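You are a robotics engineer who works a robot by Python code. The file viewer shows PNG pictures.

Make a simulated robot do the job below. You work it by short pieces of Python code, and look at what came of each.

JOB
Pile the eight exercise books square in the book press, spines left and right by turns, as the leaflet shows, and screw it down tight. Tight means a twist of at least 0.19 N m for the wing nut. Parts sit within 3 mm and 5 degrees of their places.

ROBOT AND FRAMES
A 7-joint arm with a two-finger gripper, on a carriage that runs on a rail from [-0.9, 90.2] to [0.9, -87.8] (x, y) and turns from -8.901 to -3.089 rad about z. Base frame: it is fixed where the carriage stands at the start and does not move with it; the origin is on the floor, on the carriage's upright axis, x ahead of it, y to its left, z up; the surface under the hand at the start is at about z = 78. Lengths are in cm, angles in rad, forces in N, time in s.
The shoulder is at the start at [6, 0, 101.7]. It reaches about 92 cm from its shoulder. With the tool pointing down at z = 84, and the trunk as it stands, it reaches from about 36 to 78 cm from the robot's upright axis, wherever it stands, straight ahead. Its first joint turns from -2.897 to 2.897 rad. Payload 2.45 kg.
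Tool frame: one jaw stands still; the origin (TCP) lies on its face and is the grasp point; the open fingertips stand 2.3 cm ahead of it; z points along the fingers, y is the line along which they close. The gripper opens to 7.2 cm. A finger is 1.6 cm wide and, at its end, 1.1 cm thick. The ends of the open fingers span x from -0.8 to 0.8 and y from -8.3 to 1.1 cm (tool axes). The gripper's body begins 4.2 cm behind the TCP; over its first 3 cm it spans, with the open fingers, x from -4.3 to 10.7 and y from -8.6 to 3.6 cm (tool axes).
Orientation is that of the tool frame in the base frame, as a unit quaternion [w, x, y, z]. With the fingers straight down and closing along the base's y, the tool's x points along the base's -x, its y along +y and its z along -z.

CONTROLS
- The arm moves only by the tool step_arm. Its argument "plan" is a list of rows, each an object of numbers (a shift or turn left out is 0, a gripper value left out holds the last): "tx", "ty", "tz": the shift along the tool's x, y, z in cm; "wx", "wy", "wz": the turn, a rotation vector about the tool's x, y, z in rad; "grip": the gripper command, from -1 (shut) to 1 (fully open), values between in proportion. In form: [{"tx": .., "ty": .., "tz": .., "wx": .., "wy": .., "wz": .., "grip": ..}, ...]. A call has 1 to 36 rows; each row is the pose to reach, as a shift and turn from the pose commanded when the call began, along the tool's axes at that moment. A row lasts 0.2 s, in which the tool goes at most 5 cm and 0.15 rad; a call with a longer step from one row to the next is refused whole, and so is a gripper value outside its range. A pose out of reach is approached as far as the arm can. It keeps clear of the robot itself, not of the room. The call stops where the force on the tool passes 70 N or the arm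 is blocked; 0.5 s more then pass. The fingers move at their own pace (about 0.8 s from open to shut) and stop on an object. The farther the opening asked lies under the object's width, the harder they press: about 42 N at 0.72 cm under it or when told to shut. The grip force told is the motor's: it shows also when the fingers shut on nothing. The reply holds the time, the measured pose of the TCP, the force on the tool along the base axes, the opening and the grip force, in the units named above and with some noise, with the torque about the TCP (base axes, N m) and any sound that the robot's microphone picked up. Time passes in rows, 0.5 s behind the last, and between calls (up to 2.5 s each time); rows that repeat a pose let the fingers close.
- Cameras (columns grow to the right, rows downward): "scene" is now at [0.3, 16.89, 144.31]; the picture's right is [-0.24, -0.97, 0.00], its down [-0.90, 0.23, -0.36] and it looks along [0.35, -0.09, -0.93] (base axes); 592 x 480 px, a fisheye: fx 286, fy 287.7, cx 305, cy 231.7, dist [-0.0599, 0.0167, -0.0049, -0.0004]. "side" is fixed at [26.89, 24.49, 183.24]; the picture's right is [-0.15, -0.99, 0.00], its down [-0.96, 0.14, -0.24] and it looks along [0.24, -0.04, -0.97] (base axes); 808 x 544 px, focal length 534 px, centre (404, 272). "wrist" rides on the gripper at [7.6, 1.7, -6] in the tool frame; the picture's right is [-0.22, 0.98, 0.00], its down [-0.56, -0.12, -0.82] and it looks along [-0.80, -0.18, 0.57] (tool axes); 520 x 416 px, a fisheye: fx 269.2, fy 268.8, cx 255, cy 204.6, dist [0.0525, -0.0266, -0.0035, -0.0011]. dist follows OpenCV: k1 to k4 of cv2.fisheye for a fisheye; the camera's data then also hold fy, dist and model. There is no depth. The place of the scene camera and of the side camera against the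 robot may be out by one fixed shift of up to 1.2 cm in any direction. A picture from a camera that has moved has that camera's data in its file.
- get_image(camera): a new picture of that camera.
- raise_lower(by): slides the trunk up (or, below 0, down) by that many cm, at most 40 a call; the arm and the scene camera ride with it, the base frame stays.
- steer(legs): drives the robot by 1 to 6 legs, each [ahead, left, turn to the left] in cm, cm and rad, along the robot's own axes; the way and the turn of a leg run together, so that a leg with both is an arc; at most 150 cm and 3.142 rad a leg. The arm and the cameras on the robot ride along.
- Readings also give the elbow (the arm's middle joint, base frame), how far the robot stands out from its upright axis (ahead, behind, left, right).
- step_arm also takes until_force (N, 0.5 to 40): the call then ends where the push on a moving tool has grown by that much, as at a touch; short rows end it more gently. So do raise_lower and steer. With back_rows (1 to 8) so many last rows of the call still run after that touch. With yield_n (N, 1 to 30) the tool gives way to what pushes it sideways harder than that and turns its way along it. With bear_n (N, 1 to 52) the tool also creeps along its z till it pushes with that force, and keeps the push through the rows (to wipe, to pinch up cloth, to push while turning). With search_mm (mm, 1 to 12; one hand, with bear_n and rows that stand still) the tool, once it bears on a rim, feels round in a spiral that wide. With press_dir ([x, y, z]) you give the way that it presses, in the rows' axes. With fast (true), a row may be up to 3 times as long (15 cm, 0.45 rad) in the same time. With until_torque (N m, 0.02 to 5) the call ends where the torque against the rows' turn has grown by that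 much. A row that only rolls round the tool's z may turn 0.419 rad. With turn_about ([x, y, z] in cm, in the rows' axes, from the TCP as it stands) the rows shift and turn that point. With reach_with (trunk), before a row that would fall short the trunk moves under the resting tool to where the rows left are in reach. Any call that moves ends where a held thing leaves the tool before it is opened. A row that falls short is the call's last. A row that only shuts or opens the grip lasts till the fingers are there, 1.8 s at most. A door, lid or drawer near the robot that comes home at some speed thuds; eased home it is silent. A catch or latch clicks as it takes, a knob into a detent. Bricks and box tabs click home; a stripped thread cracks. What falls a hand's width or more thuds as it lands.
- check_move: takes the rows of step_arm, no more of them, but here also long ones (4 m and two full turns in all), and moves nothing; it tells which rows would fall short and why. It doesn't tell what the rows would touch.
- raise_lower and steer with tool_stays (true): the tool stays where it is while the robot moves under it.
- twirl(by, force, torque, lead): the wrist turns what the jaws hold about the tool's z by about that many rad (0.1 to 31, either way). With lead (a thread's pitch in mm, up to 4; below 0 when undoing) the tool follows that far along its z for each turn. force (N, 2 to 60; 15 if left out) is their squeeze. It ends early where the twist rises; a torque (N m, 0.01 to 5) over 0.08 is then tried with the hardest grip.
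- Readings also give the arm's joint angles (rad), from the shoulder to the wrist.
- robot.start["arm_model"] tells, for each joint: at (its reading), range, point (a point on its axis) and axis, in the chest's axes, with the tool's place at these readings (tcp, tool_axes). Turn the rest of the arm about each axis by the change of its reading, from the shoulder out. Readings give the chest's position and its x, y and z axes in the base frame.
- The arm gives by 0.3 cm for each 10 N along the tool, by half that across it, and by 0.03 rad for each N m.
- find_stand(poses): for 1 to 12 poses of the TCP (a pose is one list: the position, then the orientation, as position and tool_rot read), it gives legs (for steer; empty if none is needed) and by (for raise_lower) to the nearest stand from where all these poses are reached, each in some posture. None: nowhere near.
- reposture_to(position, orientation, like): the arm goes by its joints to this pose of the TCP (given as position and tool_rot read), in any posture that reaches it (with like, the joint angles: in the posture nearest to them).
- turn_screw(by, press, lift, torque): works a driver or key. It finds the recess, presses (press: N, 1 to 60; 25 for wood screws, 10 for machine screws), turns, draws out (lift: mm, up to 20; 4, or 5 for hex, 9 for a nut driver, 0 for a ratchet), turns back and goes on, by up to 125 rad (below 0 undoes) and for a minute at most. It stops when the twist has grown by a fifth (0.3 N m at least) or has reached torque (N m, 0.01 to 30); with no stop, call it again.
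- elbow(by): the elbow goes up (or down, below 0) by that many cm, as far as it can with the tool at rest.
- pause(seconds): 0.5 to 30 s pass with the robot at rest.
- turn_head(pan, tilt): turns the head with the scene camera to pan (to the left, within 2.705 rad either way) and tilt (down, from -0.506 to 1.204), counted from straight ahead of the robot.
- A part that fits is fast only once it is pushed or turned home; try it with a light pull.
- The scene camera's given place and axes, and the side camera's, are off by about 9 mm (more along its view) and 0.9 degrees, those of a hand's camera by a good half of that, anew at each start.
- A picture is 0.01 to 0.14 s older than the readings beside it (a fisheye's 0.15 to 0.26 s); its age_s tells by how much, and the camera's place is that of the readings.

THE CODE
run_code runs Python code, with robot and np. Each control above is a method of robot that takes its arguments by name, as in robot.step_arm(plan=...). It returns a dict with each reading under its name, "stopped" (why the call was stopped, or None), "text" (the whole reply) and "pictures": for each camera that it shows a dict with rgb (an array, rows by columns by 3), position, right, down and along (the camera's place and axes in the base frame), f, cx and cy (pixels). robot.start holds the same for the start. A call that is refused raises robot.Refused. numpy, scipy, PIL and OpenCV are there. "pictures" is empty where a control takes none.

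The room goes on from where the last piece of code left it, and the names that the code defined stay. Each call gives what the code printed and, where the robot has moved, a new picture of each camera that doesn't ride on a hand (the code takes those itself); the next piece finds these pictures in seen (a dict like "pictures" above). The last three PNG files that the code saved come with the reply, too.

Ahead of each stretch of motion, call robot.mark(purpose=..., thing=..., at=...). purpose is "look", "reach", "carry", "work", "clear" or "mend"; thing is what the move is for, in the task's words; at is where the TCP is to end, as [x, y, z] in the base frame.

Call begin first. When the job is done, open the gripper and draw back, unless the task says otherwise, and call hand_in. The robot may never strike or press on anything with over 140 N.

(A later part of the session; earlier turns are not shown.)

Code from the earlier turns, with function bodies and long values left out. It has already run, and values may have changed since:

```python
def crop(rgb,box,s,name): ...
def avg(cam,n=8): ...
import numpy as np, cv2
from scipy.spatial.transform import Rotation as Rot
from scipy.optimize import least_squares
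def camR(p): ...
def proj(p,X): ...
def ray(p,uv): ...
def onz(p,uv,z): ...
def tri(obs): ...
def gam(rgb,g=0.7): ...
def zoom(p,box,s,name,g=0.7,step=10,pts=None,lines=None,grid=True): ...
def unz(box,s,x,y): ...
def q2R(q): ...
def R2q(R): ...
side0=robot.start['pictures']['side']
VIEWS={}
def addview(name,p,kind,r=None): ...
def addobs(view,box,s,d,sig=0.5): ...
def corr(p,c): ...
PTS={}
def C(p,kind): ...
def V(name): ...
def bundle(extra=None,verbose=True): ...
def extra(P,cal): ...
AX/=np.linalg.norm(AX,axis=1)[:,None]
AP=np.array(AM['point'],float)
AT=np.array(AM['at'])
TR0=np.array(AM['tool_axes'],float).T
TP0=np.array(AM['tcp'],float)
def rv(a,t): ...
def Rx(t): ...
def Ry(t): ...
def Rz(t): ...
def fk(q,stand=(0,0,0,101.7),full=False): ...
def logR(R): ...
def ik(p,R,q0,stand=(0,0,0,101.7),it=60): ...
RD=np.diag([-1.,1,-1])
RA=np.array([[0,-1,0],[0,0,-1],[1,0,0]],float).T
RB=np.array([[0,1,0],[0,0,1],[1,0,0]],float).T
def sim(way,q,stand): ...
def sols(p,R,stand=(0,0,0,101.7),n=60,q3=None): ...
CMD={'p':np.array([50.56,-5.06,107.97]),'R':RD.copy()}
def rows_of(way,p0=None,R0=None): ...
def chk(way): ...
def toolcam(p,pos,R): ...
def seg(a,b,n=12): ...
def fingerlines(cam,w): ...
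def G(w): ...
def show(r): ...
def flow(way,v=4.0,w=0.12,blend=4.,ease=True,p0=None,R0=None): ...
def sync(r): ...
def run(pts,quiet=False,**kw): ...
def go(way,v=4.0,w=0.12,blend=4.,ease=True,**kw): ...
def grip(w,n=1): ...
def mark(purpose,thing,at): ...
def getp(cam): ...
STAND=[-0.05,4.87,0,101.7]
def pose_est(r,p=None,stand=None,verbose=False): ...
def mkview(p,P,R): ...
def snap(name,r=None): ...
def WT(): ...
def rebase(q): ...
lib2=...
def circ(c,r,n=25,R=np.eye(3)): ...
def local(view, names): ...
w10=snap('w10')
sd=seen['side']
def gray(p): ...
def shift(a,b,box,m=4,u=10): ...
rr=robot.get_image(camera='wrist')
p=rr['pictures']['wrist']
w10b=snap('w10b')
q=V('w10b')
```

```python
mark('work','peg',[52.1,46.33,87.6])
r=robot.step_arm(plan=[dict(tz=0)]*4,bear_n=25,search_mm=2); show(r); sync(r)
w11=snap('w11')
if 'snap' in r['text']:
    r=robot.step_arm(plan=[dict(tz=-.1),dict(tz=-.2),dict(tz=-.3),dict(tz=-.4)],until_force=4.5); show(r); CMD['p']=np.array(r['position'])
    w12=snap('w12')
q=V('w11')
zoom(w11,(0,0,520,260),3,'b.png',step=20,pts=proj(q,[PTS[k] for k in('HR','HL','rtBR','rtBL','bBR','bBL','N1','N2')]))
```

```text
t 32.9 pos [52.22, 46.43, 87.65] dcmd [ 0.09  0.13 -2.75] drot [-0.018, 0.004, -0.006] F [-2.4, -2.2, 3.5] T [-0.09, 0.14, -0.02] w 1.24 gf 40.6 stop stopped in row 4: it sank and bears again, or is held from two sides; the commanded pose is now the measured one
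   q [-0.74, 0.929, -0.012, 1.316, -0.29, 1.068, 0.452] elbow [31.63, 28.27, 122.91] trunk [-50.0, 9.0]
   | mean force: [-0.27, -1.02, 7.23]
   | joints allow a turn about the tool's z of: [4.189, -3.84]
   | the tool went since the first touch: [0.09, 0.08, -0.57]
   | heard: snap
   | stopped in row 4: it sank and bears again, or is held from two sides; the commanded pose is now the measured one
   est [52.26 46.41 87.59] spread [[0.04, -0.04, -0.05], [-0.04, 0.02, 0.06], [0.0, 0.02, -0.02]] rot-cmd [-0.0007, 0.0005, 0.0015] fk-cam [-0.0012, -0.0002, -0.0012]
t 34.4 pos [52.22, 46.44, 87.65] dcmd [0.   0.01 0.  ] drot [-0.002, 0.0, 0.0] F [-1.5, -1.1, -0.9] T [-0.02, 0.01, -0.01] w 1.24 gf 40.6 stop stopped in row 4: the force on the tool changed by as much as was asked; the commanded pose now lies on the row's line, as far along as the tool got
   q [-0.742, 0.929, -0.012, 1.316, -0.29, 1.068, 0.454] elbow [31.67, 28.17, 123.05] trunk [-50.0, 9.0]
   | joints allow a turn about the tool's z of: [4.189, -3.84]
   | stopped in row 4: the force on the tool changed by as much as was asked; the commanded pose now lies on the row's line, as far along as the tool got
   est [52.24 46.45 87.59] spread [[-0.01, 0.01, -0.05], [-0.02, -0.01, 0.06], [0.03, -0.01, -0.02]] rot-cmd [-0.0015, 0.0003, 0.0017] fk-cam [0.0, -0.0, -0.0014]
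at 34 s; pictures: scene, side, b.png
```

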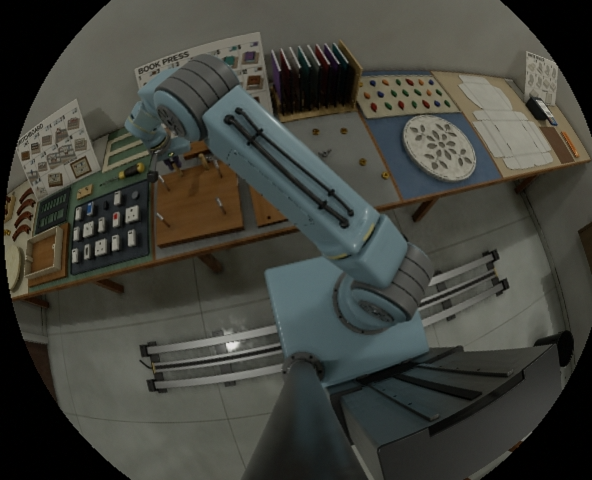

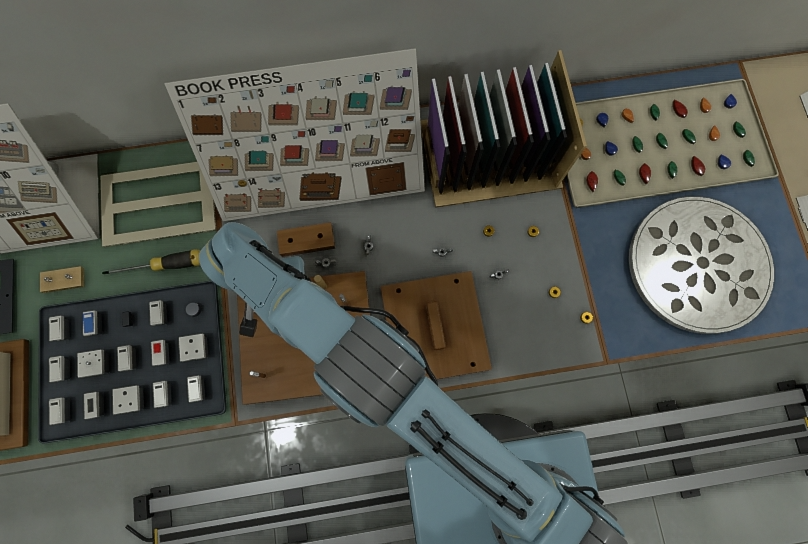

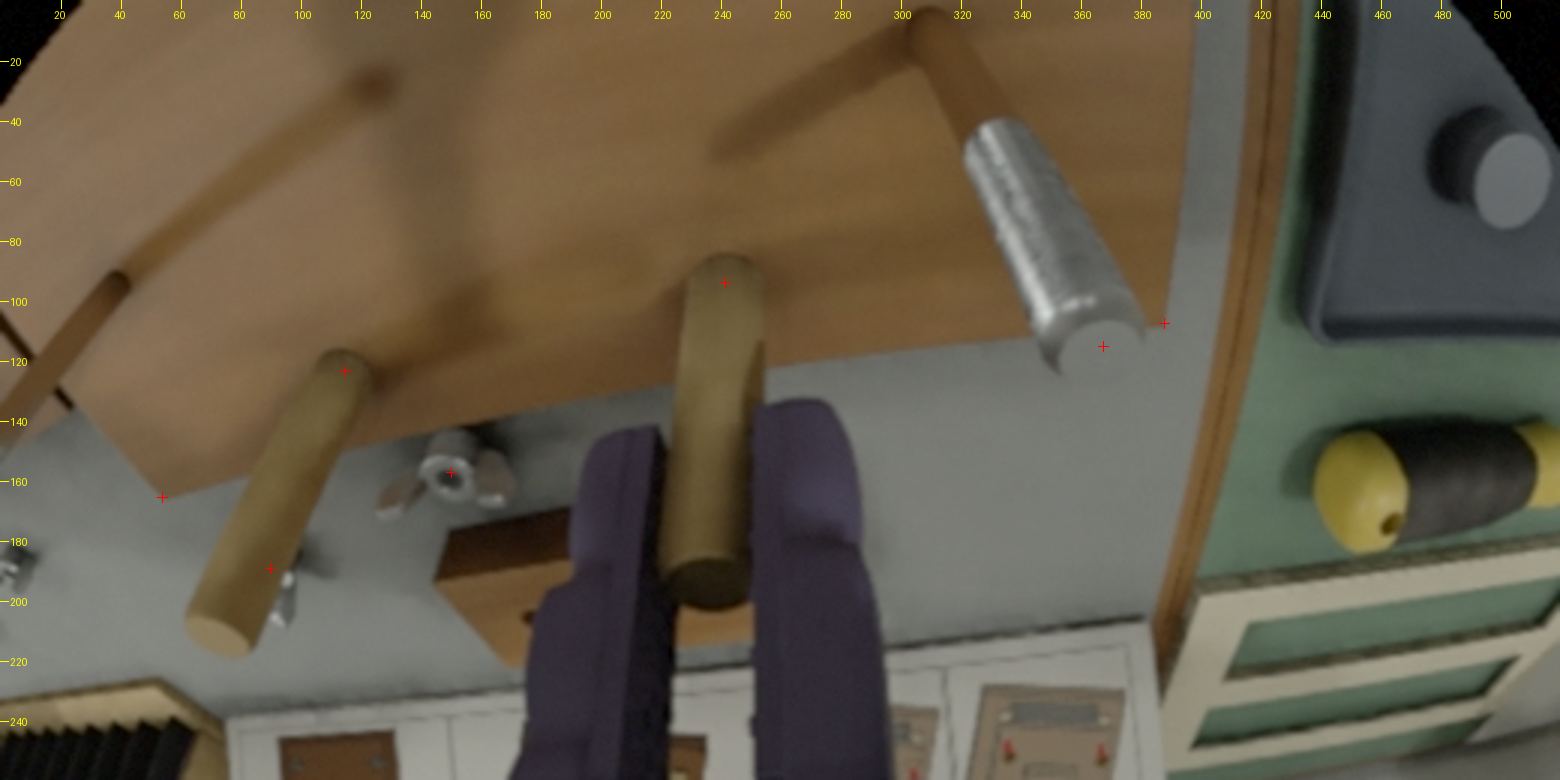

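```python
lib2=lib2.replace("np.array([.055,.055,.055,.0008,.0008,.0008])","np.array([.05,.05,.05,.0008,.0008,.0008])*VIEWS[v].get('js',1)"); exec(lib2)
for v in('w2','w3','w5'): VIEWS[v]['js']=2.5
addobs('w11',(0,0),3,dict(rtBL=(1103,350),bBL=(1163,325),bBR=(163,497),N1=(449,478),PRt=(220,638)),sig=0.7)
addobs('w8',(100,0),3,dict(HL=(880,234),bBR=(94,435),N2=(174,532)),sig=0.6)
addobs('w7',(190,40),7,dict(),sig=0.6)
s=bundle(extra)
for k in ['HL','HR','rtBL','rtBR','rtFL','rtFR','bFL','bFR','bBL','bBR','n1','f1','s1','n8','f8','s8','mn','mf','T1','T2','T3','T4','tc1','tc2','tc3','tc4','W1','N1']: print(k,PTS[k])
def pressframe():
    r4=np.array([PTS['rt'+k] for k in('BL','BR','FL','FR')]); c=r4.mean(0)
    a=(r4[0]+r4[1]-r4[2]-r4[3])/2; b=(r4[0]-r4[1]+r4[2]-r4[3])/2
    psi=(np.arctan2(a[1],a[0])*11.6**2+np.arctan2(-b[0],b[1])*16.5**2)/(11.6**2+16.5**2)
    return np.array([c[0],c[1],0]),psi,np.linalg.norm(a),np.linalg.norm(b)
PC,PSI,_a,_b=pressframe(); print(PC,PSI,_a,_b)
def toP(X): return (np.array(X)-PC)@Rz(PSI)
def frP(u): return Rz(PSI)@np.array(u,float)+PC
for k in ['HL','HR','bFL','bFR','bBL','bBR']: print(k,toP(PTS[k]))
# finger side profile
wt=WT()
def onplane(p,uv,n,d):
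    r_=ray(p,uv); o=np.array(p['position']); n=np.array(n,float); return o+r_*(d-n@o)/(n@r_)
for xy in [(548,610),(600,595),(650,598),(675,625),(700,680),(710,750),(708,820),(735,900),(750,1050),(757,1170)]:
    print(onplane(wt,unz((130,0),4.5,*xy),[1,0,0],.75))
```

```text
rms 0.21351982759063992
side [-0.56 -0.09  1.1  -0.   -0.   -0.  ]
scene [ 0.23 -1.14 -1.69 -0.01 -0.01 -0.  ]
wrist [-0.03 -0.1  -0.08  0.   -0.   -0.  ]
big []
HL [52.18 45.55 80.67]
HR [51.96 37.16 80.67]
rtBL [48.18 49.76 89.07]
rtBR [47.73 33.22 89.09]
rtFL [36.56 50.08 89.08]
rtFR [36.11 33.56 89.08]
bFL [31.95 54.37 80.67]
bFR [31.23 29.31 80.66]
bBL [54.37 53.78 80.72]
bBR [53.75 28.82 80.66]
n1 [69.73 10.99 96.81]
f1 [83.27 11.23 96.82]
s1 [68.41 11.1  78.68]
n8 [69.81 -9.89 96.81]
f8 [83.44 -9.75 96.81]
s8 [68.54 -9.85 78.7 ]
mn [ 66.12 -12.85  96.91]
mf [ 85.69 -12.77  96.84]
T1 [49.17 22.81 79.32]
T2 [49.39 11.25 79.32]
T3 [32.91 10.88 79.32]
T4 [32.71 22.5  79.32]
tc1 [50.51 26.09 79.31]
tc2 [50.94  7.89 79.32]
tc3 [31.37  7.57 79.31]
tc4 [31.05 25.73 79.32]
W1 [59.09  2.66 78.26]
N1 [57.14 36.3  78.7 ]
[42.14 41.66  0.  ] -0.02756137021830113 11.624797027163812 16.533154451822632
HL [ 9.93  4.17 80.67]
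HR [ 9.94 -4.22 80.67]
bFL [-10.54  12.43  80.67]
bFR [-10.57 -12.65  80.66]
bBL [11.89 12.46 80.72]
bBR [ 11.95 -12.51  80.66]
[0.75 0.01 2.47]
[0.75 0.49 2.55]
[0.75 0.94 2.4 ]
[0.75 1.14 1.98]
[0.75 1.3  1.26]
[0.75 1.32 0.47]
[ 0.75  1.25 -0.23]
[ 0.75  1.38 -0.99]
[ 0.75  1.38 -2.19]
[ 0.75  1.36 -3.04]
at 34 s; pictures: none, as the robot has not moved
```

```python
def ik6(p,R,q0,q3=0.,stand=None):
    stand=STAND if stand is None else stand
    q=np.array(q0,float); q[2]=q3; id_=[0,1,3,4,5,6]
    for _ in range(100):
        pc,Rc,P,A=fk(q,stand,True)
        e=np.r_[(np.array(p)-pc)/30,logR(R@Rc.T)]
        if np.linalg.norm(e)<1e-5: break
        J=np.r_[np.cross(A,pc-P).T/30,A.T][:,id_]
        dq=J.T@np.linalg.solve(J@J.T+1e-5*np.eye(6),e); m=np.abs(dq).max(); q[id_]+=dq*min(1,.3/m)
    return q,np.linalg.norm(e)
AL=0.2; BW,BH,BT=14.87,18.15,0.6
RK=Rz(0.012); RG0=RK@Ry(-AL)@RD
# book frame while hanging: a=down (to the far end), b=toward the spine ; TCP 0.5 below the top edge, 0.3 toward the spine
def book_in_tool(W=BW,H=BH,dep=.5,off=.3,t=BT):
    Rl=RK@RD  # x spine, y left, z down
    M=RG0.T@Rl
    return np.array([M@np.array([sx*W/2-off,-t/2,z-dep]) for sx,z in((1,0),(-1,0),(-1,H),(1,H))]),M
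BC,MB=book_in_tool()
def place_pose(side,u_front,z_bot,v=0,pitch=0.,dep=.5,off=.3,t=BT):
    Rl=Rz(PSI)@Ry(pitch)@(RB if side=='L' else RA)
    R=Rl@MB.T
    edge=frP([u_front,v,z_bot+t/2])
    return edge+Rl@np.array([off,t/2,dep]),R
def bookpts(p,R,C=BC):
    a=np.linspace(0,1,9); return np.array([p+R@((1-s)*((1-t)*C[0]+t*C[1])+s*((1-t)*C[3]+t*C[2])) for s in a for t in a])
BOX={'rack':([68.3,-14.5,78],[86,11.6,97]),'press':([35,32.5,78],[53,50.8,89.1]),'plate':([31,7.5,78],[51,26,82.5]),'leaf':([70,14,78],[90,56,108]),'table':([29,-100,70],[90,100,79.5]),'chest':([-12,-12,70],[19,26.5,85])}
def clear(X):
    return {k:round(float(np.linalg.norm(np.maximum(0,np.maximum(np.array(lo)-X,X-np.array(hi))),axis=1).min()),1) for k,(lo,hi) in BOX.items()}
HP=np.array([[x,y,z] for x in(-4.3,10.7) for y in(-8.6,3.6) for z in(-4.2,-7.2)]+[[0,0,2.3]])
for side in 'LR':
    print(side)
    qa,e=ik6([58.5,8.4,103.5],RG0,[-.1,.4,0,1.8,-.2,.7,0]); print(qa,e)
    p,R=place_pose(side,-13.7,91.5); print(p)
    qb,e=ik6(p,R,[-1.5,.9,0,2.1,-2.2,1.8,-2.1 if side=='L' else 1.0]); print(qb,e)
    p,R=place_pose(side,-13.7,80.7); qc,e=ik6(p,R,qb); print(qc,e)
    for s_ in np.linspace(0,1,11):
        q=qa+(qb-qa)*s_; p,R=fk(q,STAND); X=bookpts(p,R)
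        print(round(s_,1),p.round(1),R[:,2],'zmin %.1f'%X[:,2].min(),clear(X))
```

```text
L
[-0.07  0.43  0.    1.76 -0.25  0.88 -0.16] 7.547481589405515e-09
[28.96 42.32 92.1 ]
[-1.44  0.9   0.    2.12 -2.1   1.93 -2.31] 1.1151983362467197e-07
[-1.44  1.18  0.    1.99 -2.08  1.91 -2.16] 4.728516865738124e-07
0.0 [ 58.5   8.4 103.5] [ 0.2   0.   -0.98] zmin 85.8 {'rack': 2.1, 'press': 24.5, 'plate': 3.4, 'leaf': 6.9, 'table': 6.3, 'chest': 32.4}
0.1 [ 55.3  12.9 100. ] [ 0.06 -0.12 -0.99] zmin 81.4 {'rack': 7.2, 'press': 20.3, 'plate': 1.0, 'leaf': 7.6, 'table': 1.9, 'chest': 27.9}
0.2 [52.  16.5 97.2] [-0.02 -0.28 -0.96] zmin 78.3 {'rack': 13.8, 'press': 12.9, 'plate': 0.0, 'leaf': 12.8, 'table': 0.0, 'chest': 26.0}
0.3 [48.9 19.4 95.3] [-0.03 -0.45 -0.89] zmin 76.7 {'rack': 18.8, 'press': 7.3, 'plate': 0.0, 'leaf': 18.7, 'table': 0.0, 'chest': 26.8}
0.4 [46.2 22.  94. ] [ 0.04 -0.61 -0.79] zmin 76.6 {'rack': 19.9, 'press': 5.1, 'plate': 0.0, 'leaf': 22.4, 'table': 0.0, 'chest': 26.8}
0.5 [43.9 24.6 93.3] [ 0.17 -0.73 -0.66] zmin 77.8 {'rack': 16.6, 'press': 4.5, 'plate': 0.0, 'leaf': 19.4, 'table': 0.0, 'chest': 21.9}
0.6 [41.7 27.4 92.9] [ 0.35 -0.78 -0.52] zmin 80.1 {'rack': 13.8, 'press': 4.4, 'plate': 0.0, 'leaf': 15.4, 'table': 0.6, 'chest': 18.1}
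0.7 [39.4 30.7 92.8] [ 0.54 -0.75 -0.38] zmin 82.9 {'rack': 15.7, 'press': 2.9, 'plate': 0.4, 'leaf': 13.9, 'table': 3.4, 'chest': 15.7}
0.8 [36.7 34.5 92.7] [ 0.73 -0.64 -0.24] zmin 86.1 {'rack': 21.6, 'press': 1.6, 'plate': 3.6, 'leaf': 14.6, 'table': 6.6, 'chest': 14.2}
0.9 [33.3 38.4 92.5] [ 0.88 -0.46 -0.11] zmin 89.2 {'rack': 25.1, 'press': 1.4, 'plate': 6.7, 'leaf': 17.7, 'table': 9.7, 'chest': 13.7}
1.0 [29.  42.3 92.1] [ 0.97 -0.23 -0.  ] zmin 91.8 {'rack': 31.4, 'press': 2.7, 'plate': 12.3, 'leaf': 23.2, 'table': 12.3, 'chest': 14.0}
R
[-0.07  0.43  0.    1.76 -0.25  0.88 -0.16] 7.547481589405515e-09
[28.94 41.72 91.5 ]
[-1.42  0.89  0.    2.36 -2.53  1.96  1.04] 1.6372230190846816e-06
[-1.42  1.2   0.    2.22 -2.56  2.03  1.15] 6.2020696787006e-07
0.0 [ 58.5   8.4 103.5] [ 0.2   0.   -0.98] zmin 85.8 {'rack': 2.1, 'press': 24.5, 'plate': 3.4, 'leaf': 6.9, 'table': 6.3, 'chest': 32.4}
0.1 [54.6 12.1 99.4] [ 0.05 -0.15 -0.99] zmin 81.0 {'rack': 6.3, 'press': 22.1, 'plate': 0.1, 'leaf': 7.8, 'table': 1.5, 'chest': 25.9}
0.2 [50.9 14.7 96.5] [-0.03 -0.35 -0.94] zmin 78.5 {'rack': 10.7, 'press': 18.5, 'plate': 0.0, 'leaf': 11.6, 'table': 0.0, 'chest': 21.3}
0.3 [47.9 16.6 94.7] [-0.01 -0.55 -0.84] zmin 78.3 {'rack': 14.5, 'press': 15.0, 'plate': 0.0, 'leaf': 14.9, 'table': 0.0, 'chest': 19.0}
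0.4 [45.6 18.5 93.8] [ 0.1  -0.71 -0.7 ] zmin 79.8 {'rack': 16.4, 'press': 12.2, 'plate': 0.0, 'leaf': 17.3, 'table': 0.3, 'chest': 19.1}
0.5 [44.  20.8 93.5] [ 0.29 -0.79 -0.54] zmin 82.4 {'rack': 15.3, 'press': 9.1, 'plate': 0.8, 'leaf': 17.7, 'table': 2.9, 'chest': 21.0}
0.6 [42.5 24.  93.4] [ 0.51 -0.77 -0.38] zmin 85.5 {'rack': 12.9, 'press': 5.2, 'plate': 4.3, 'leaf': 14.8, 'table': 6.0, 'chest': 20.7}
0.7 [40.7 28.  93.3] [ 0.73 -0.64 -0.24] zmin 88.4 {'rack': 13.5, 'press': 2.6, 'plate': 7.4, 'leaf': 13.0, 'table': 8.9, 'chest': 19.2}
0.8 [38.1 32.6 93.1] [ 0.9  -0.42 -0.12] zmin 90.5 {'rack': 19.2, 'press': 2.1, 'plate': 9.0, 'leaf': 13.3, 'table': 11.0, 'chest': 17.5}
0.9 [34.2 37.4 92.5] [ 0.99 -0.14 -0.04] zmin 91.7 {'rack': 23.8, 'press': 2.6, 'plate': 10.3, 'leaf': 16.6, 'table': 12.2, 'chest': 15.6}
1.0 [28.9 41.7 91.5] [0.99 0.17 0.  ] zmin 91.8 {'rack': 31.4, 'press': 2.7, 'plate': 12.3, 'leaf': 23.2, 'table': 12.3, 'chest': 14.0}
at 34 s; pictures: none, as the robot has not moved
```

```python
def slerp(R0,R1,s): return Rot.from_rotvec(logR(R1@R0.T)*s).as_matrix()@R0
def swing(side,yb,pe,Re,n=12,lift=3.,tw=.25,bow=0.):
    pa=np.array([58.5,yb,103.5]); out=[]
    for s_ in np.linspace(0,1,n+1)[1:]:
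        b=np.sin(np.pi*s_)
        p=pa+(pe-pa)*s_+np.array([bow*b,bow*b,lift*b])
        R=Rx(-tw*b)@slerp(RG0,Re,s_)
        out.append((p,R))
    return out
for side in 'LR':
  for yb in (8.4,-12.5):
    for tw in (0.0,.35):
        pe,Re=place_pose(side,-13.7,91.5)
        q,e=ik6([58.5,yb,103.5],RG0,[-.1,.4,0,1.8,-.2,.7,0]); Q=[q]; cl=[]
        for p,R in swing(side,yb,pe,Re,n=24,tw=tw):
            q,e=ik6(p,R,q); Q.append(q); cl.append(clear(np.r_[bookpts(p,R),p+HP@R.T]))
        Q=np.array(Q); print(side,yb,tw,'maxstep',np.abs(np.diff(Q,axis=0)).max(0),'min q6',Q[:,5].min().round(2),'end',Q[-1],'range q5',Q[:,4].min().round(2),Q[:,4].max().round(2),'q7',Q[:,6].min().round(2),Q[:,6].max().round(2))
        print('    ',{k:min(c[k] for c in cl) for k in BOX})
```

```text
L 8.4 0.0 maxstep [0.09 0.06 0.   0.08 0.35 0.16 0.5 ] min q6 -1.93 end [-1.44  0.9   0.    2.12  2.29 -1.93  2.08] range q5 -0.25 2.29 q7 -0.16 2.08
     {'rack': 2.4, 'press': 0.0, 'plate': 2.3, 'leaf': 4.8, 'table': 4.4, 'chest': 8.8}
L 8.4 0.35 maxstep [0.07 0.06 0.   0.08 0.34 0.13 0.43] min q6 0.34 end [-1.44  0.9   0.    2.12 -2.1   1.93  3.97] range q5 -2.37 -0.25 q7 -0.16 3.97
     {'rack': 2.4, 'press': 0.0, 'plate': 1.0, 'leaf': 5.4, 'table': 4.0, 'chest': 8.5}
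L -12.5 0.0 maxstep [0.14 0.07 0.   0.11 0.51 0.17 0.39] min q6 0.3 end [-1.44  0.9   0.    2.12  4.19  1.93 -2.31] range q5 -0.16 4.19 q7 -2.45 -0.59
     {'rack': 2.4, 'press': 0.0, 'plate': 2.3, 'leaf': 8.5, 'table': 4.4, 'chest': 7.1}
L -12.5 0.35 maxstep [0.12 0.07 0.   0.11 1.65 0.16 1.74] min q6 0.07 end [-1.44  0.9   0.    2.12 -2.1   1.93  3.97] range q5 -2.67 0.02 q7 -0.66 3.97
     {'rack': 2.4, 'press': 0.0, 'plate': 1.0, 'leaf': 9.6, 'table': 4.0, 'chest': 7.0}
R 8.4 0.0 maxstep [0.07 0.05 0.   0.07 0.21 0.1  0.2 ] min q6 0.53 end [-1.42  0.89  0.    2.36 -2.53  1.96  1.04] range q5 -2.53 -0.25 q7 -0.16 1.41
     {'rack': 2.4, 'press': 2.3, 'plate': 2.4, 'leaf': 5.5, 'table': 5.4, 'chest': 6.5}
R 8.4 0.35 maxstep [0.07 0.05 0.   0.07 0.2  0.08 0.17] min q6 0.72 end [-1.42  0.89  0.    2.36 -2.53  1.96  1.04] range q5 -2.53 -0.25 q7 -0.16 1.09
     {'rack': 2.4, 'press': 2.7, 'plate': 3.1, 'leaf': 6.4, 'table': 6.0, 'chest': 6.5}
R -12.5 0.0 maxstep [0.1  0.06 0.   0.12 0.51 0.14 0.51] min q6 0.26 end [-1.42  0.89  0.    2.36 -2.53  1.96  1.04] range q5 -2.53 -0.15 q7 -0.66 1.58
     {'rack': 2.4, 'press': 2.4, 'plate': 4.9, 'leaf': 9.2, 'table': 5.4, 'chest': 6.4}
R -12.5 0.35 maxstep [0.09 0.06 0.   0.13 0.34 0.16 0.33] min q6 0.46 end [-1.42  0.89  0.    2.36 -2.53  1.96  1.04] range q5 -2.53 -0.16 q7 -0.66 1.18
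     {'rack': 2.4, 'press': 2.7, 'plate': 7.8, 'leaf': 10.0, 'table': 6.0, 'chest': 6.5}
at 34 s; pictures: none, as the robot has not moved
```

```python
def fkv(Q):
    n=len(Q); R=np.tile(Rz(STAND[2]),(n,1,1)); t=np.tile([STAND[0],STAND[1],STAND[3]],(n,1)).astype(float)
    for i in range(7):
        a=AX[i]; K=np.array([[0,-a[2],a[1]],[a[2],0,-a[0]],[-a[1],a[0],0]]); d=(Q[:,i]-AT[i])[:,None,None]
        Ri=np.eye(3)+np.sin(d)*K+(1-np.cos(d))*(K@K)
        t=t+np.einsum('nij,nj->ni',R,AP[i]-Ri@AP[i]); R=R@Ri
    return R@TP0+t,R@TR0
def sdist(X,lo,hi):
    d=np.maximum(np.array(lo)-X,X-np.array(hi)); return np.linalg.norm(np.maximum(d,0),axis=-1)+np.minimum(d.max(-1),0)
HP=np.array([[x,y,z] for x in(-4.3,3,10.7) for y in(-8.6,3.6) for z in(-4.2,-7.2)]+[[0,1,2.4],[0,-2.5,2.4],[0,0,-18.2]])
def plan(qa,qb,held=None,N=14,margin=4.,boxes=None,wp=1.):
    boxes=BOX if boxes is None else boxes
    pts=HP if held is None else np.r_[HP,bookpts(np.zeros(3),np.eye(3),held)[::2]]
    id_=[0,1,3,4,5,6]; s_=np.linspace(0,1,N+2)[:,None]; Q0=qa+(qb-qa)*s_
    p,R=fkv(Q0[[0,-1]]); X=p[:,None]+np.einsum('nij,kj->nki',R,pts)
    mg={k:np.minimum(margin,np.minimum(sdist(X[0],*b).min()+np.arange(N+2)*1.0,sdist(X[1],*b).min()+np.arange(N+2)[::-1]*1.0))[1:-1,None] for k,b in boxes.items()}
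    W=np.array([1,1,1,1,.55,.55,.45])
    def build(x):
        Q=Q0.copy(); Q[1:-1,id_]=x.reshape(N,6); return Q
    def f(x):
        Q=build(x); p,R=fkv(Q); X=p[1:-1,None]+np.einsum('nij,kj->nki',R[1:-1],pts)
        o=[(np.diff(Q,axis=0)*W).ravel(),wp*np.diff(p,axis=0).ravel()/20,np.diff(R,axis=0).ravel()*.5,2*np.diff(p,2,axis=0).ravel()/20,np.diff(Q,2,axis=0).ravel()*1.5,np.maximum(0,.55-Q[:,5])*2,np.maximum(0,np.abs(Q[1:-1,4])-2.55)*2]
        for k,b in boxes.items(): o.append(np.maximum(0,mg[k]-sdist(X,*b)).ravel()*.3)
        return np.concatenate(o)
    Qi=Q0.copy(); Qi[:,1]-=.2*np.sin(np.pi*s_[:,0])
    s=least_squares(f,Qi[1:-1,id_].ravel(),max_nfev=80); Q=build(s.x); p,R=fkv(Q)
    X=p[:,None]+np.einsum('nij,kj->nki',R,pts)
    print('plan: len %.0f cm, turn %.2f rad, min q6 %.2f, clear'%(np.linalg.norm(np.diff(p,axis=0),axis=1).sum(),sum(np.linalg.norm(logR(R[i+1]@R[i].T)) for i in range(N+1)),Q[:,5].min()),{k:round(float(sdist(X,*b).min()),1) for k,b in boxes.items()})
    return [(p[i],R[i]) for i in range(1,N+1)],Q
QP={'L':[-1.44,.9,0,2.12,-2.1,1.93,-2.31],'R':[-1.42,.89,0,2.36,-2.53,1.96,1.04]}
for side in 'LR':
    qa,e=ik6([58.5,8.4,103.5],RG0,[-.1,.4,0,1.8,-.2,.7,0]); pe,Re=place_pose(side,-13.7,91.5); qb,e=ik6(pe,Re,QP[side])
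    W_,Q=plan(qa,qb,BC)
    for (p,R),q in zip(W_,Q[1:]): print(p.round(1),R[:,2],R[:,1],q)
```

```text
plan: len 48 cm, turn 4.28 rad, min q6 0.88, clear {'rack': 2.1, 'press': 2.7, 'plate': 3.4, 'leaf': 6.1, 'table': 4.4, 'chest': 13.4}
[ 56.6  10.7 103.5] [ 0.13 -0.09 -0.99] [-0.25  0.96 -0.12] [-0.16  0.42  0.    1.77 -0.41  0.98 -0.27]
[ 54.7  13.  103.6] [ 0.09 -0.2  -0.97] [-0.47  0.85 -0.22] [-0.25  0.42  0.    1.78 -0.57  1.09 -0.38]
[ 52.8  15.3 103.6] [ 0.07 -0.33 -0.94] [-0.67  0.69 -0.29] [-0.34  0.42  0.    1.79 -0.73  1.19 -0.5 ]
[ 50.8  17.6 103.6] [ 0.08 -0.45 -0.89] [-0.82  0.48 -0.31] [-0.45  0.43  0.    1.81 -0.87  1.29 -0.62]
[ 48.9  19.9 103.5] [ 0.11 -0.55 -0.82] [-0.93  0.24 -0.29] [-0.55  0.44  0.    1.84 -1.01  1.39 -0.75]
[ 46.8  22.1 103.3] [ 0.16 -0.65 -0.75] [-0.98  0.   -0.21] [-0.65  0.46  0.    1.86 -1.13  1.48 -0.88]
[ 44.7  24.4 102.9] [ 0.23 -0.72 -0.66] [-0.97 -0.22 -0.1 ] [-0.76  0.49  0.    1.9  -1.24  1.57 -1.03]
[ 42.6  26.7 102.4] [ 0.32 -0.76 -0.56] [-0.91 -0.41  0.04] [-0.86  0.52  0.    1.93 -1.35  1.64 -1.17]
[ 40.4  28.9 101.9] [ 0.42 -0.78 -0.47] [-0.8  -0.56  0.21] [-0.96  0.55  0.    1.96 -1.45  1.71 -1.33]
[ 38.3  31.2 101.1] [ 0.53 -0.76 -0.37] [-0.66 -0.65  0.39] [-1.06  0.59  0.    1.99 -1.55  1.77 -1.48]
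[ 36.2  33.5 100.1] [ 0.65 -0.71 -0.27] [-0.49 -0.66  0.57] [-1.15  0.63  0.    2.03 -1.65  1.82 -1.64]
[34.1 35.7 98.7] [ 0.76 -0.63 -0.18] [-0.31 -0.59  0.74] [-1.24  0.69  0.    2.06 -1.76  1.86 -1.81]
[32.2 38.  96.8] [ 0.85 -0.52 -0.1 ] [-0.16 -0.44  0.88] [-1.32  0.76  0.    2.09 -1.87  1.89 -1.98]
[30.5 40.1 94.6] [ 0.92 -0.38 -0.04] [-0.05 -0.24  0.97] [-1.39  0.83  0.    2.11 -1.98  1.91 -2.15]
plan: len 47 cm, turn 2.32 rad, min q6 0.88, clear {'rack': 2.1, 'press': 2.7, 'plate': 3.4, 'leaf': 6.2, 'table': 6.3, 'chest': 6.5}
[ 56.7  10.9 103.7] [ 0.18 -0.11 -0.98] [-0.08  0.99 -0.12] [-0.17  0.41  0.    1.79 -0.43  0.93 -0.04]
[ 54.9  13.4 103.5] [ 0.18 -0.22 -0.96] [-0.14  0.96 -0.24] [-0.27  0.4   0.    1.82 -0.61  0.97  0.07]
[ 53.1  15.9 103. ] [ 0.2  -0.32 -0.92] [-0.2   0.91 -0.36] [-0.37  0.4   0.    1.86 -0.78  1.02  0.19]
[ 51.3  18.3 102.5] [ 0.25 -0.42 -0.87] [-0.26  0.84 -0.47] [-0.47  0.41  0.    1.91 -0.95  1.06  0.3 ]
[ 49.5  20.7 101.8] [ 0.31 -0.49 -0.81] [-0.3   0.76 -0.58] [-0.58  0.42  0.    1.95 -1.1   1.12  0.41]
[ 47.7  23.1 101.1] [ 0.4  -0.55 -0.73] [-0.32  0.67 -0.67] [-0.69  0.44  0.    2.   -1.25  1.18  0.51]
[ 45.7  25.4 100.4] [ 0.49 -0.58 -0.65] [-0.33  0.56 -0.76] [-0.79  0.47  0.    2.05 -1.4   1.25  0.61]
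[43.8 27.6 99.6] [ 0.6  -0.58 -0.55] [-0.32  0.46 -0.83] [-0.89  0.5   0.    2.1  -1.54  1.32  0.69]
[41.8 29.8 98.8] [ 0.7  -0.55 -0.45] [-0.3   0.35 -0.89] [-0.99  0.54  0.    2.15 -1.68  1.4   0.77]
[39.7 31.9 98. ] [ 0.8  -0.49 -0.35] [-0.26  0.25 -0.93] [-1.08  0.59  0.    2.19 -1.82  1.49  0.84]
[37.6 34.  97. ] [ 0.88 -0.39 -0.26] [-0.21  0.16 -0.96] [-1.17  0.64  0.    2.24 -1.96  1.58  0.9 ]
[35.4 36.1 96. ] [ 0.95 -0.27 -0.17] [-0.15  0.1  -0.98] [-1.24  0.7   0.    2.28 -2.09  1.68  0.94]
[33.2 38.  94.9] [ 0.99 -0.13 -0.09] [-0.09  0.04 -1.  ] [-1.31  0.76  0.    2.31 -2.23  1.77  0.98]
[31.  39.9 93.4] [ 1.    0.02 -0.03] [-0.03  0.01 -1.  ] [-1.37  0.82  0.    2.34 -2.38  1.87  1.01]
at 34 s; pictures: none, as the robot has not moved
```

```python
for n,a,b in (('TR',(415.5,48.2),(244.0,34.6)),('BR',(424.3,191.2),(258.6,118.6)),('TL',(164.2,82.7),(121.6,73.8)),('BL',(222.3,220.8),(144.5,151.8))):
    print(n,tri([(V('side0'),np.array(a)),(V('scene0'),np.array(b))]))
print('table edge',[onz(V('side0'),uv,77.8) for uv in ((240,424),(380,400),(600,365))])
print('wall',[onz(V('side0'),uv,77.8) for uv in ((425,104),(600,81))])
for i in range(1,9): print(i,PTS['n%d'%i],PTS['f%d'%i],PTS['s%d'%i])
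```

```text
TR (array([ 84.68,  14.33, 103.99]), [array([-0.,  0.]), array([ 0., -0.])])
BR (array([69.3 , 14.37, 78.55]), [array([-0.2,  0.1]), array([ 0.1, -0. ])])
TL (array([ 83.97,  56.18, 104.55]), [array([ 0.2, -0.1]), array([-0.1,  0.1])])
BL (array([69.07, 56.2 , 78.55]), [array([ 0.3, -0.1]), array([-0.1,  0.1])])
table edge [array([28.48, 55.92, 77.8 ]), array([28.91, 29.29, 77.8 ]), array([ 29.08, -13.61,  77.8 ])]
wall [array([89.73, 10.87, 77.8 ]), array([ 89.59, -28.29,  77.8 ])]
1 [69.73 10.99 96.81] [83.27 11.23 96.82] [68.41 11.1  78.68]
2 [69.68  8.04 96.83] [83.35  8.21 96.82] [68.37  8.08 78.69]
3 [69.68  5.07 96.81] [83.36  5.23 96.82] [68.4   5.12 78.68]
4 [69.72  2.09 96.81] [83.36  2.24 96.82] [68.43  2.12 78.68]
5 [69.74 -0.91 96.82] [83.43 -0.79 96.82] [68.42 -0.86 78.69]
6 [69.77 -3.87 96.82] [83.48 -3.8  96.82] [68.45 -3.87 78.69]
7 [69.79 -6.89 96.82] [83.47 -6.77 96.81] [68.49 -6.87 78.69]
8 [69.81 -9.89 96.81] [83.44 -9.75 96.81] [68.54 -9.85 78.7 ]
at 34 s; pictures: none, as the robot has not moved
```

```python
def yb(i): return (PTS['n%d'%i][1]+PTS['f%d'%i][1])/2-0.01
def xb(i): return (PTS['s%d'%i][0]+PTS['f%d'%i][0])/2
ZT=96.81
def grasp_pose(i): return np.array([xb(i)-.3,yb(i)+.3+.11,ZT-.5])
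def hover_pose(i): return grasp_pose(i)-4.2*RG0[:,2]+[0,.3,0]
def settle(pts): return pts+[pts[-1]]
CMD['p']=w12['P'].copy(); c=CMD['p'].copy(); R0=CMD['R'].copy()
hp=hover_pose(2)
mark('clear','peg',c+[0,.3,4])
r=run([(c,R0,G(2.2))]+flow([(c+[0,.3,1.0],RD,G(2.2),2),(c+[0,.3,5.0],RD)],blend=2)[:-1],quiet=True) if False else None
pts=[(c,R0,G(2.2))]+flow([(c+[0,.3,1.0],RD,G(2.2),2),(c+[0,.3,5.5],RD,G(2.2)),([60,28,100],slerp(RD,RG0,.5),G(1.3)),(hp+[-3,2,1.3],RG0,G(1.3)),(hp,RG0,G(1.3),3)],v=4.5,blend=3)
mark('reach','red book',grasp_pose(2))
r=run(settle(pts))
b1=snap('b1'); q=V('b1')
zoom(b1,(100,60,400,300),5,'a.png',step=20,pts=proj(q,[PTS[k+str(i)] for k in 'nfs' for i in range(1,9)]),lines=fingerlines(WT(),r['gripper_width']))
```

```text
t 38.0 pos [74.88, 8.96, 100.51] dcmd [0.15 0.14 0.08] drot [-0.0032, 0.0016, -0.0003] F [0.0, 0.3, 0.0] T [0.02, -0.01, 0.04] w 1.34 gf 0.0 stop None
   q [-0.072, 0.871, -0.021, 1.021, -0.335, 1.236, -0.297] elbow [39.5, 7.06, 124.65] trunk [-50.0, 9.0]
   | joints allow a turn about the tool's z of: [4.538, -2.967]
   est [ 74.85   9.   100.48] spread [[0.03, -0.01, 0.04], [0.03, -0.04, 0.03], [-0.05, 0.05, -0.07]] rot-cmd [-0.0024, 0.0023, -0.0008] fk-cam [0.0022, -0.0015, 0.0022]
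at 38 s; pictures: scene, side, a.png
```

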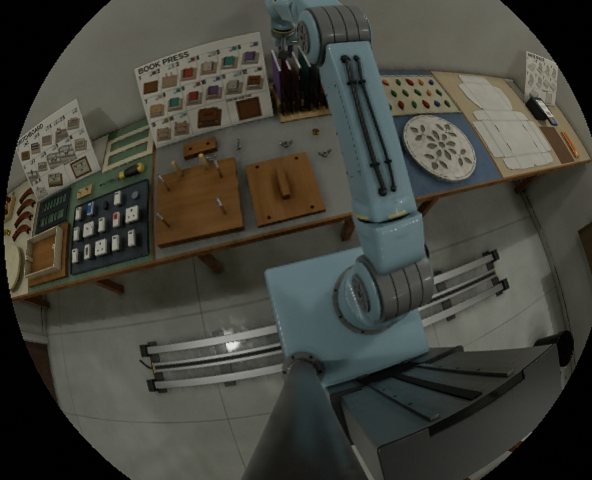

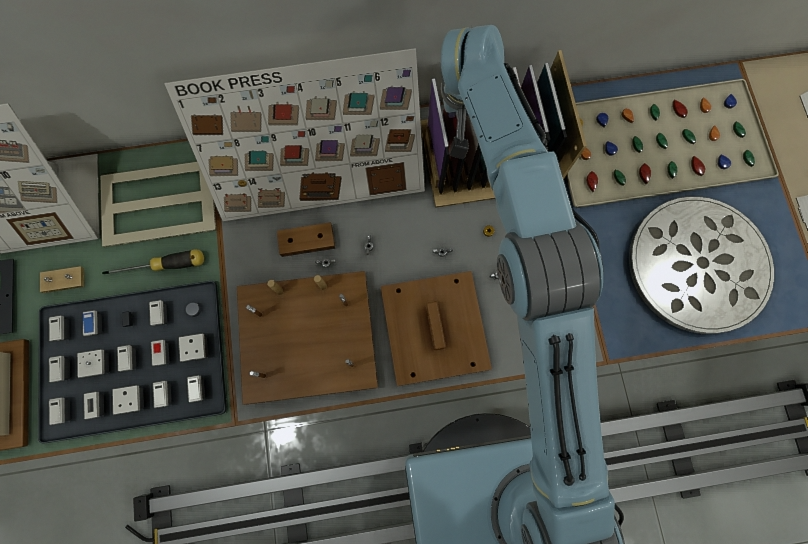

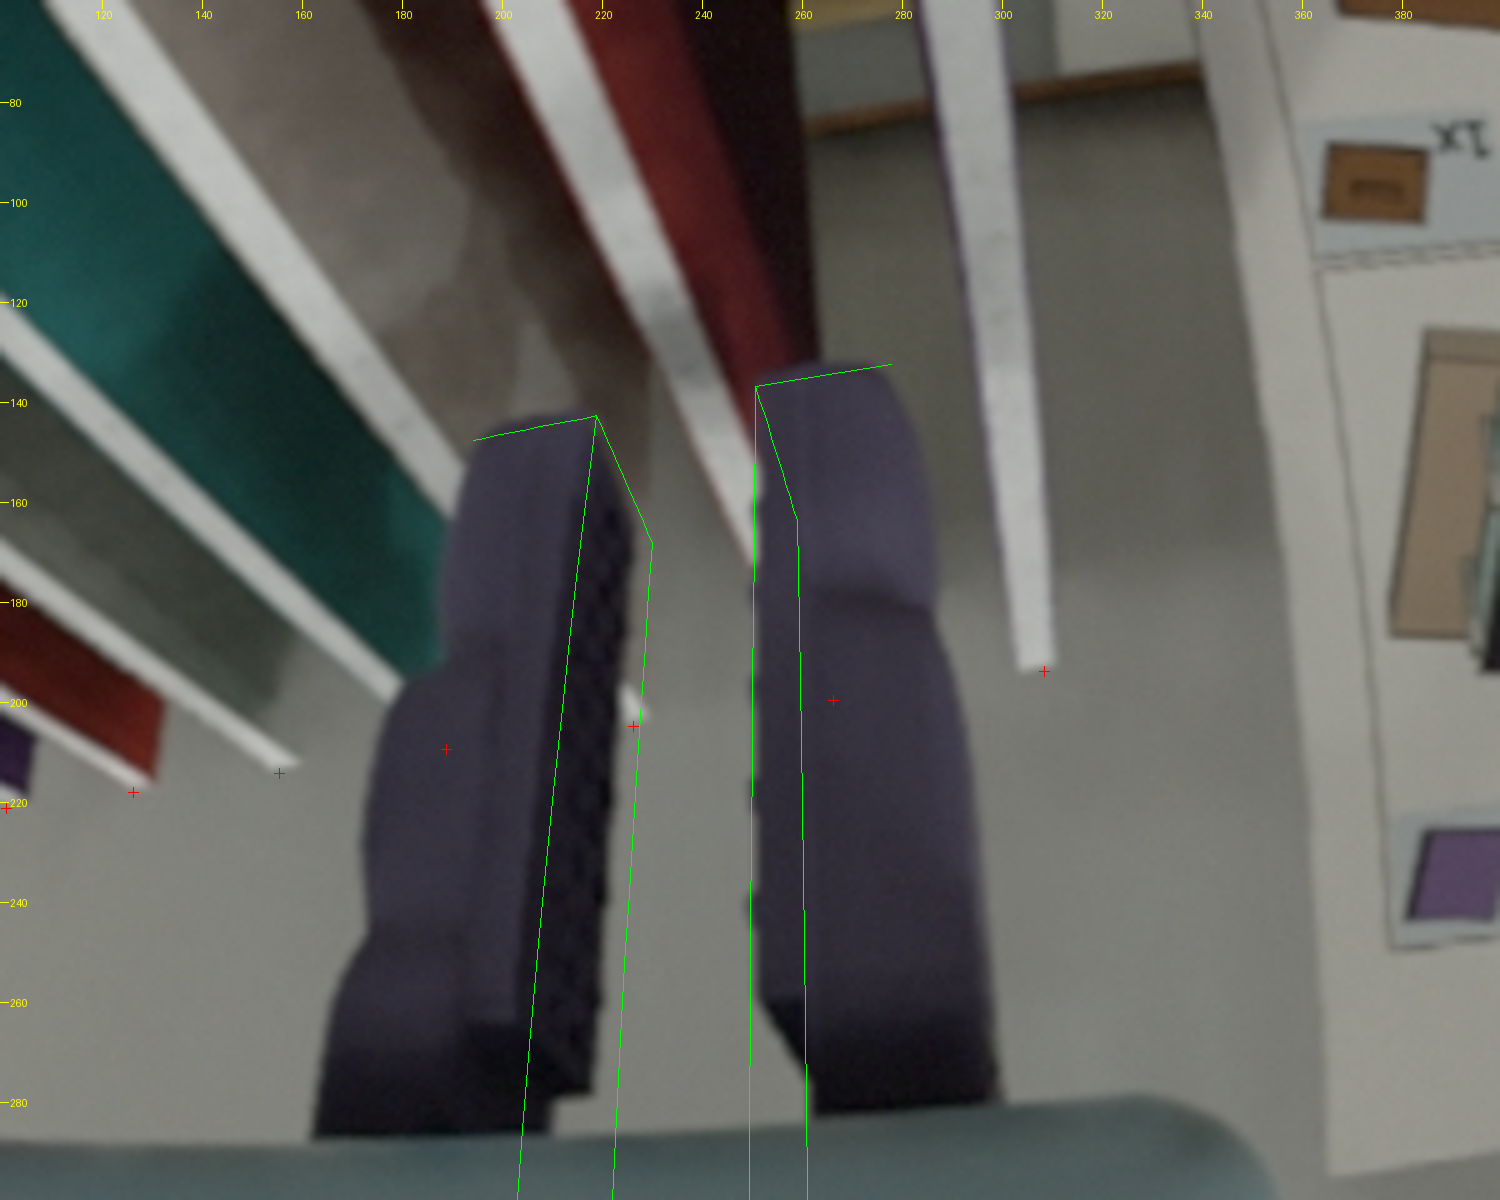

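```python
addobs('b1',(100,60),5,dict(f1=(1036,665),f5=(286,765),f6=(143,784)),sig=0.6)
def whiteedges(view,i,zt=ZT,xs=(72,73,74,75,76)):
    q=V(view); g=gray(VIEWS[view]['p']); mn=VIEWS[view]['p']['rgb'].min(2).astype(np.float32); out=[]
    for x in xs:
        ys=yb(i)+np.linspace(-.8,.8,161); uv=proj(q,np.c_[np.full(161,x),ys,np.full(161,zt)]).astype(np.float32)
        v=cv2.remap(mn,uv[None,:,0],uv[None,:,1],cv2.INTER_CUBIC)[0]; d=np.gradient(cv2.GaussianBlur(v[None],(0,0),2)[0])
        out.append((x,ys[d.argmax()],ys[d.argmin()]))
    return np.array(out)
for i in (1,2,3): e=whiteedges('b1',i); print(i,yb(i),e[:,1],e[:,2],(e[:,2]-e[:,1]).mean())
print(b1['P'])
```

```text
1 11.102303911286558 [10.78 10.78 10.79 10.81 10.81] [11.28 11.29 11.29 11.29 11.32] 0.49999999999999967
2 8.118714044015837 [7.87 7.87 7.88 7.89 7.91] [8.38 8.39 8.4  8.4  8.42] 0.5139999999999999
3 5.139244478157583 [4.91 4.9  4.94 4.94 4.96] [5.48 5.48 5.49 5.5  5.51] 0.5619999999999999
[ 74.85   9.   100.48]
at 38 s; pictures: none, as the robot has not moved
```

```python
def rebase(q,rot=0.6):
    CMD['p']=q['P'].copy(); CMD['R']=slerp(CMD['R'],q['R'],rot)
rebase(b1)
gp=grasp_pose(2); gp[1]=8.60
r=run(flow([(gp-1.0*RG0[:,2]+[0,.25,0],RG0,None,3),(gp,RG0,None,1.5)],blend=2)+[(gp,RG0,-1.)])
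b2=snap('b2')
zoom(b2,(100,0,400,300),4,'a.png',step=20)
```

```text
t 39.7 pos [75.43, 8.35, 96.34] dcmd [-0.13 -0.25  0.03] drot [0.0048, -0.0043, 0.0005] F [-0.6, 0.3, -0.5] T [-0.05, -0.03, -0.02] w 0.55 gf 41.1 stop None
   q [-0.056, 0.918, -0.009, 1.058, -0.3, 1.127, -0.271] elbow [40.38, 6.83, 123.17] trunk [-50.0, 9.0]
   | joints allow a turn about the tool's z of: [4.189, -2.967]
   est [75.4   8.41 96.26] spread [[0.0, 0.03, 0.02], [0.03, -0.06, 0.08], [-0.03, 0.03, -0.09]] rot-cmd [0.0061, -0.0037, -0.0005] fk-cam [-0.0007, -0.0, 0.0034]
at 40 s; pictures: scene, side, a.png
```

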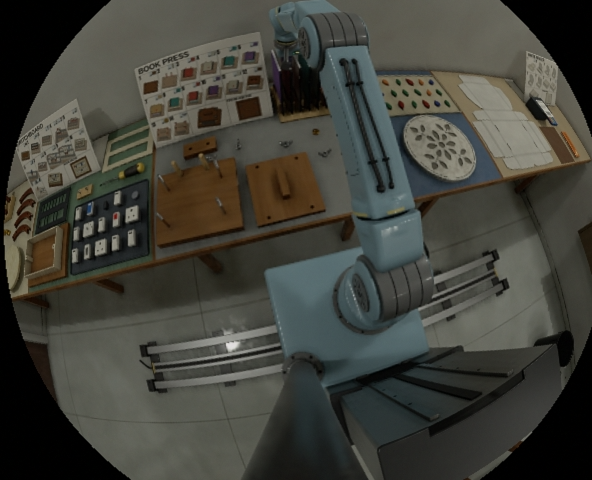

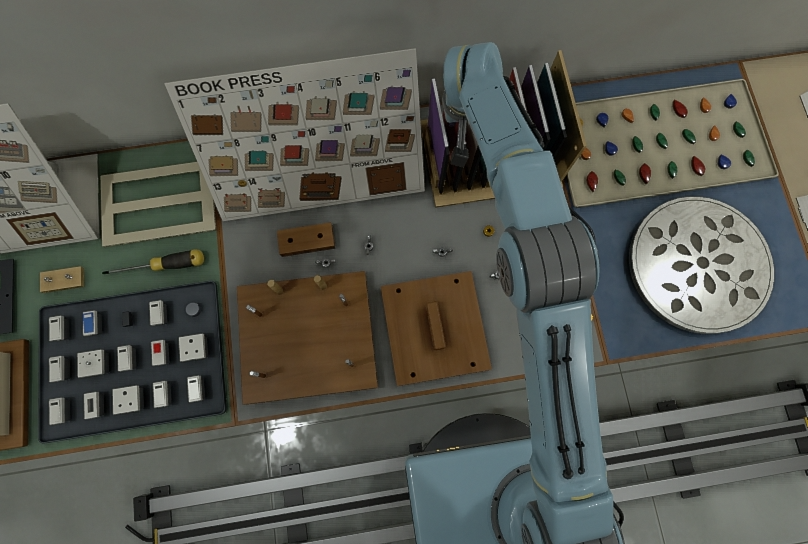

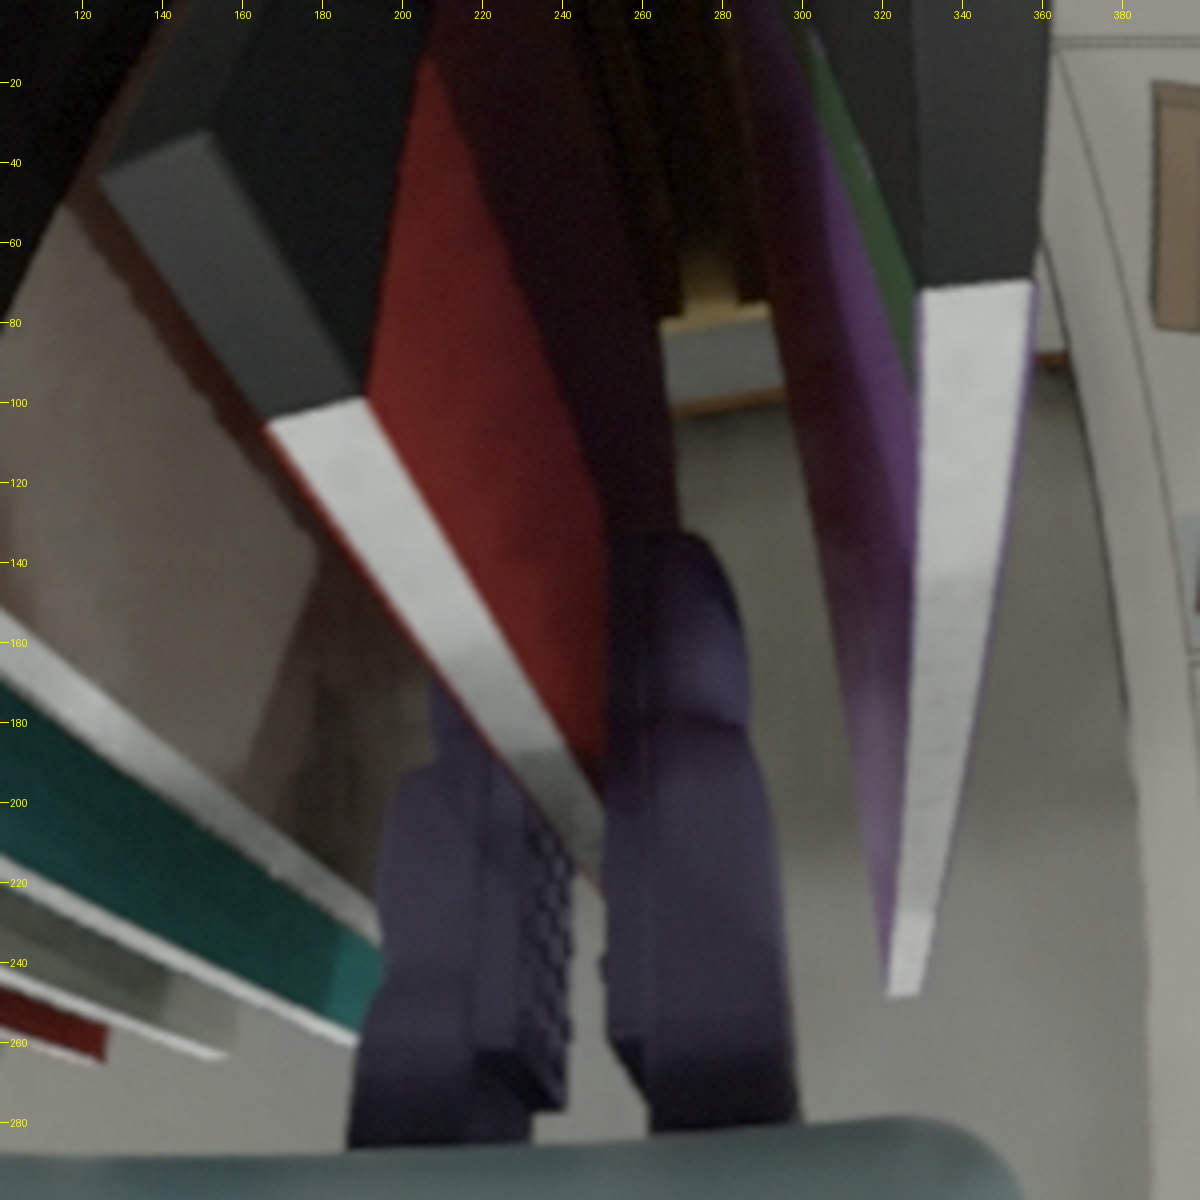

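```python
wt=WT()
a=onplane(wt,unz((100,0),4,317,411),[0,1,0],-.40); b=onplane(wt,unz((100,0),4,153,153),[0,1,0],-.40)
print('n',MB.T@a,'spine corner',MB.T@b,'model',MB.T@BC[0], 'n by world',(RK@RD).T@(PTS['n2']-b2['P']))
CMD['p']=CMD['p']+np.array([-.13,-.17,0]); CMD['R']=slerp(CMD['R'],b2['R'],.6)
def out_path(c):
    y=c[1]-.012*17
    return [(c+[0,0,1.6],RG0,None,2.5),(c+[-3,-.036,4.3],RG0,None,4.),(c+[-10,-.12,6.4],RG0,None,4.8),(np.array([58.5,y,103.5]),RG0,None,4.8)]
def carry_pts(side,c,pe,Re,held=BC):
    o=out_path(c)
    qa,e=ik6(o[-1][0],RG0,[-.1,.4,0,1.8,-.2,.7,0]); qb,e=ik6(pe,Re,QP[side])
    W_,Q=plan(qa,qb,held)
    return flow(o+W_+[(pe,Re)],v=4.8,w=.145,blend=3)
pe,Re=place_pose('L',-13.7,91.7)
pts=carry_pts('L',CMD['p'].copy(),pe,Re); print(len(pts))
print(robot.check_move(plan=rows_of(pts[1::2]+[pts[-1]]))['text'])
```

```text
n [ 5.37 -0.4  -0.38] spine corner [ 7.   -0.4  -0.39] model [ 7.13 -0.3  -0.5 ] n by world [ 5.72 -0.3  -0.56]
plan: len 48 cm, turn 4.27 rad, min q6 0.88, clear {'rack': 2.1, 'press': 2.9, 'plate': 3.4, 'leaf': 6.1, 'table': 4.5, 'chest': 13.4}
36
every row is in reach
at 40 s; pictures: scene, side
```

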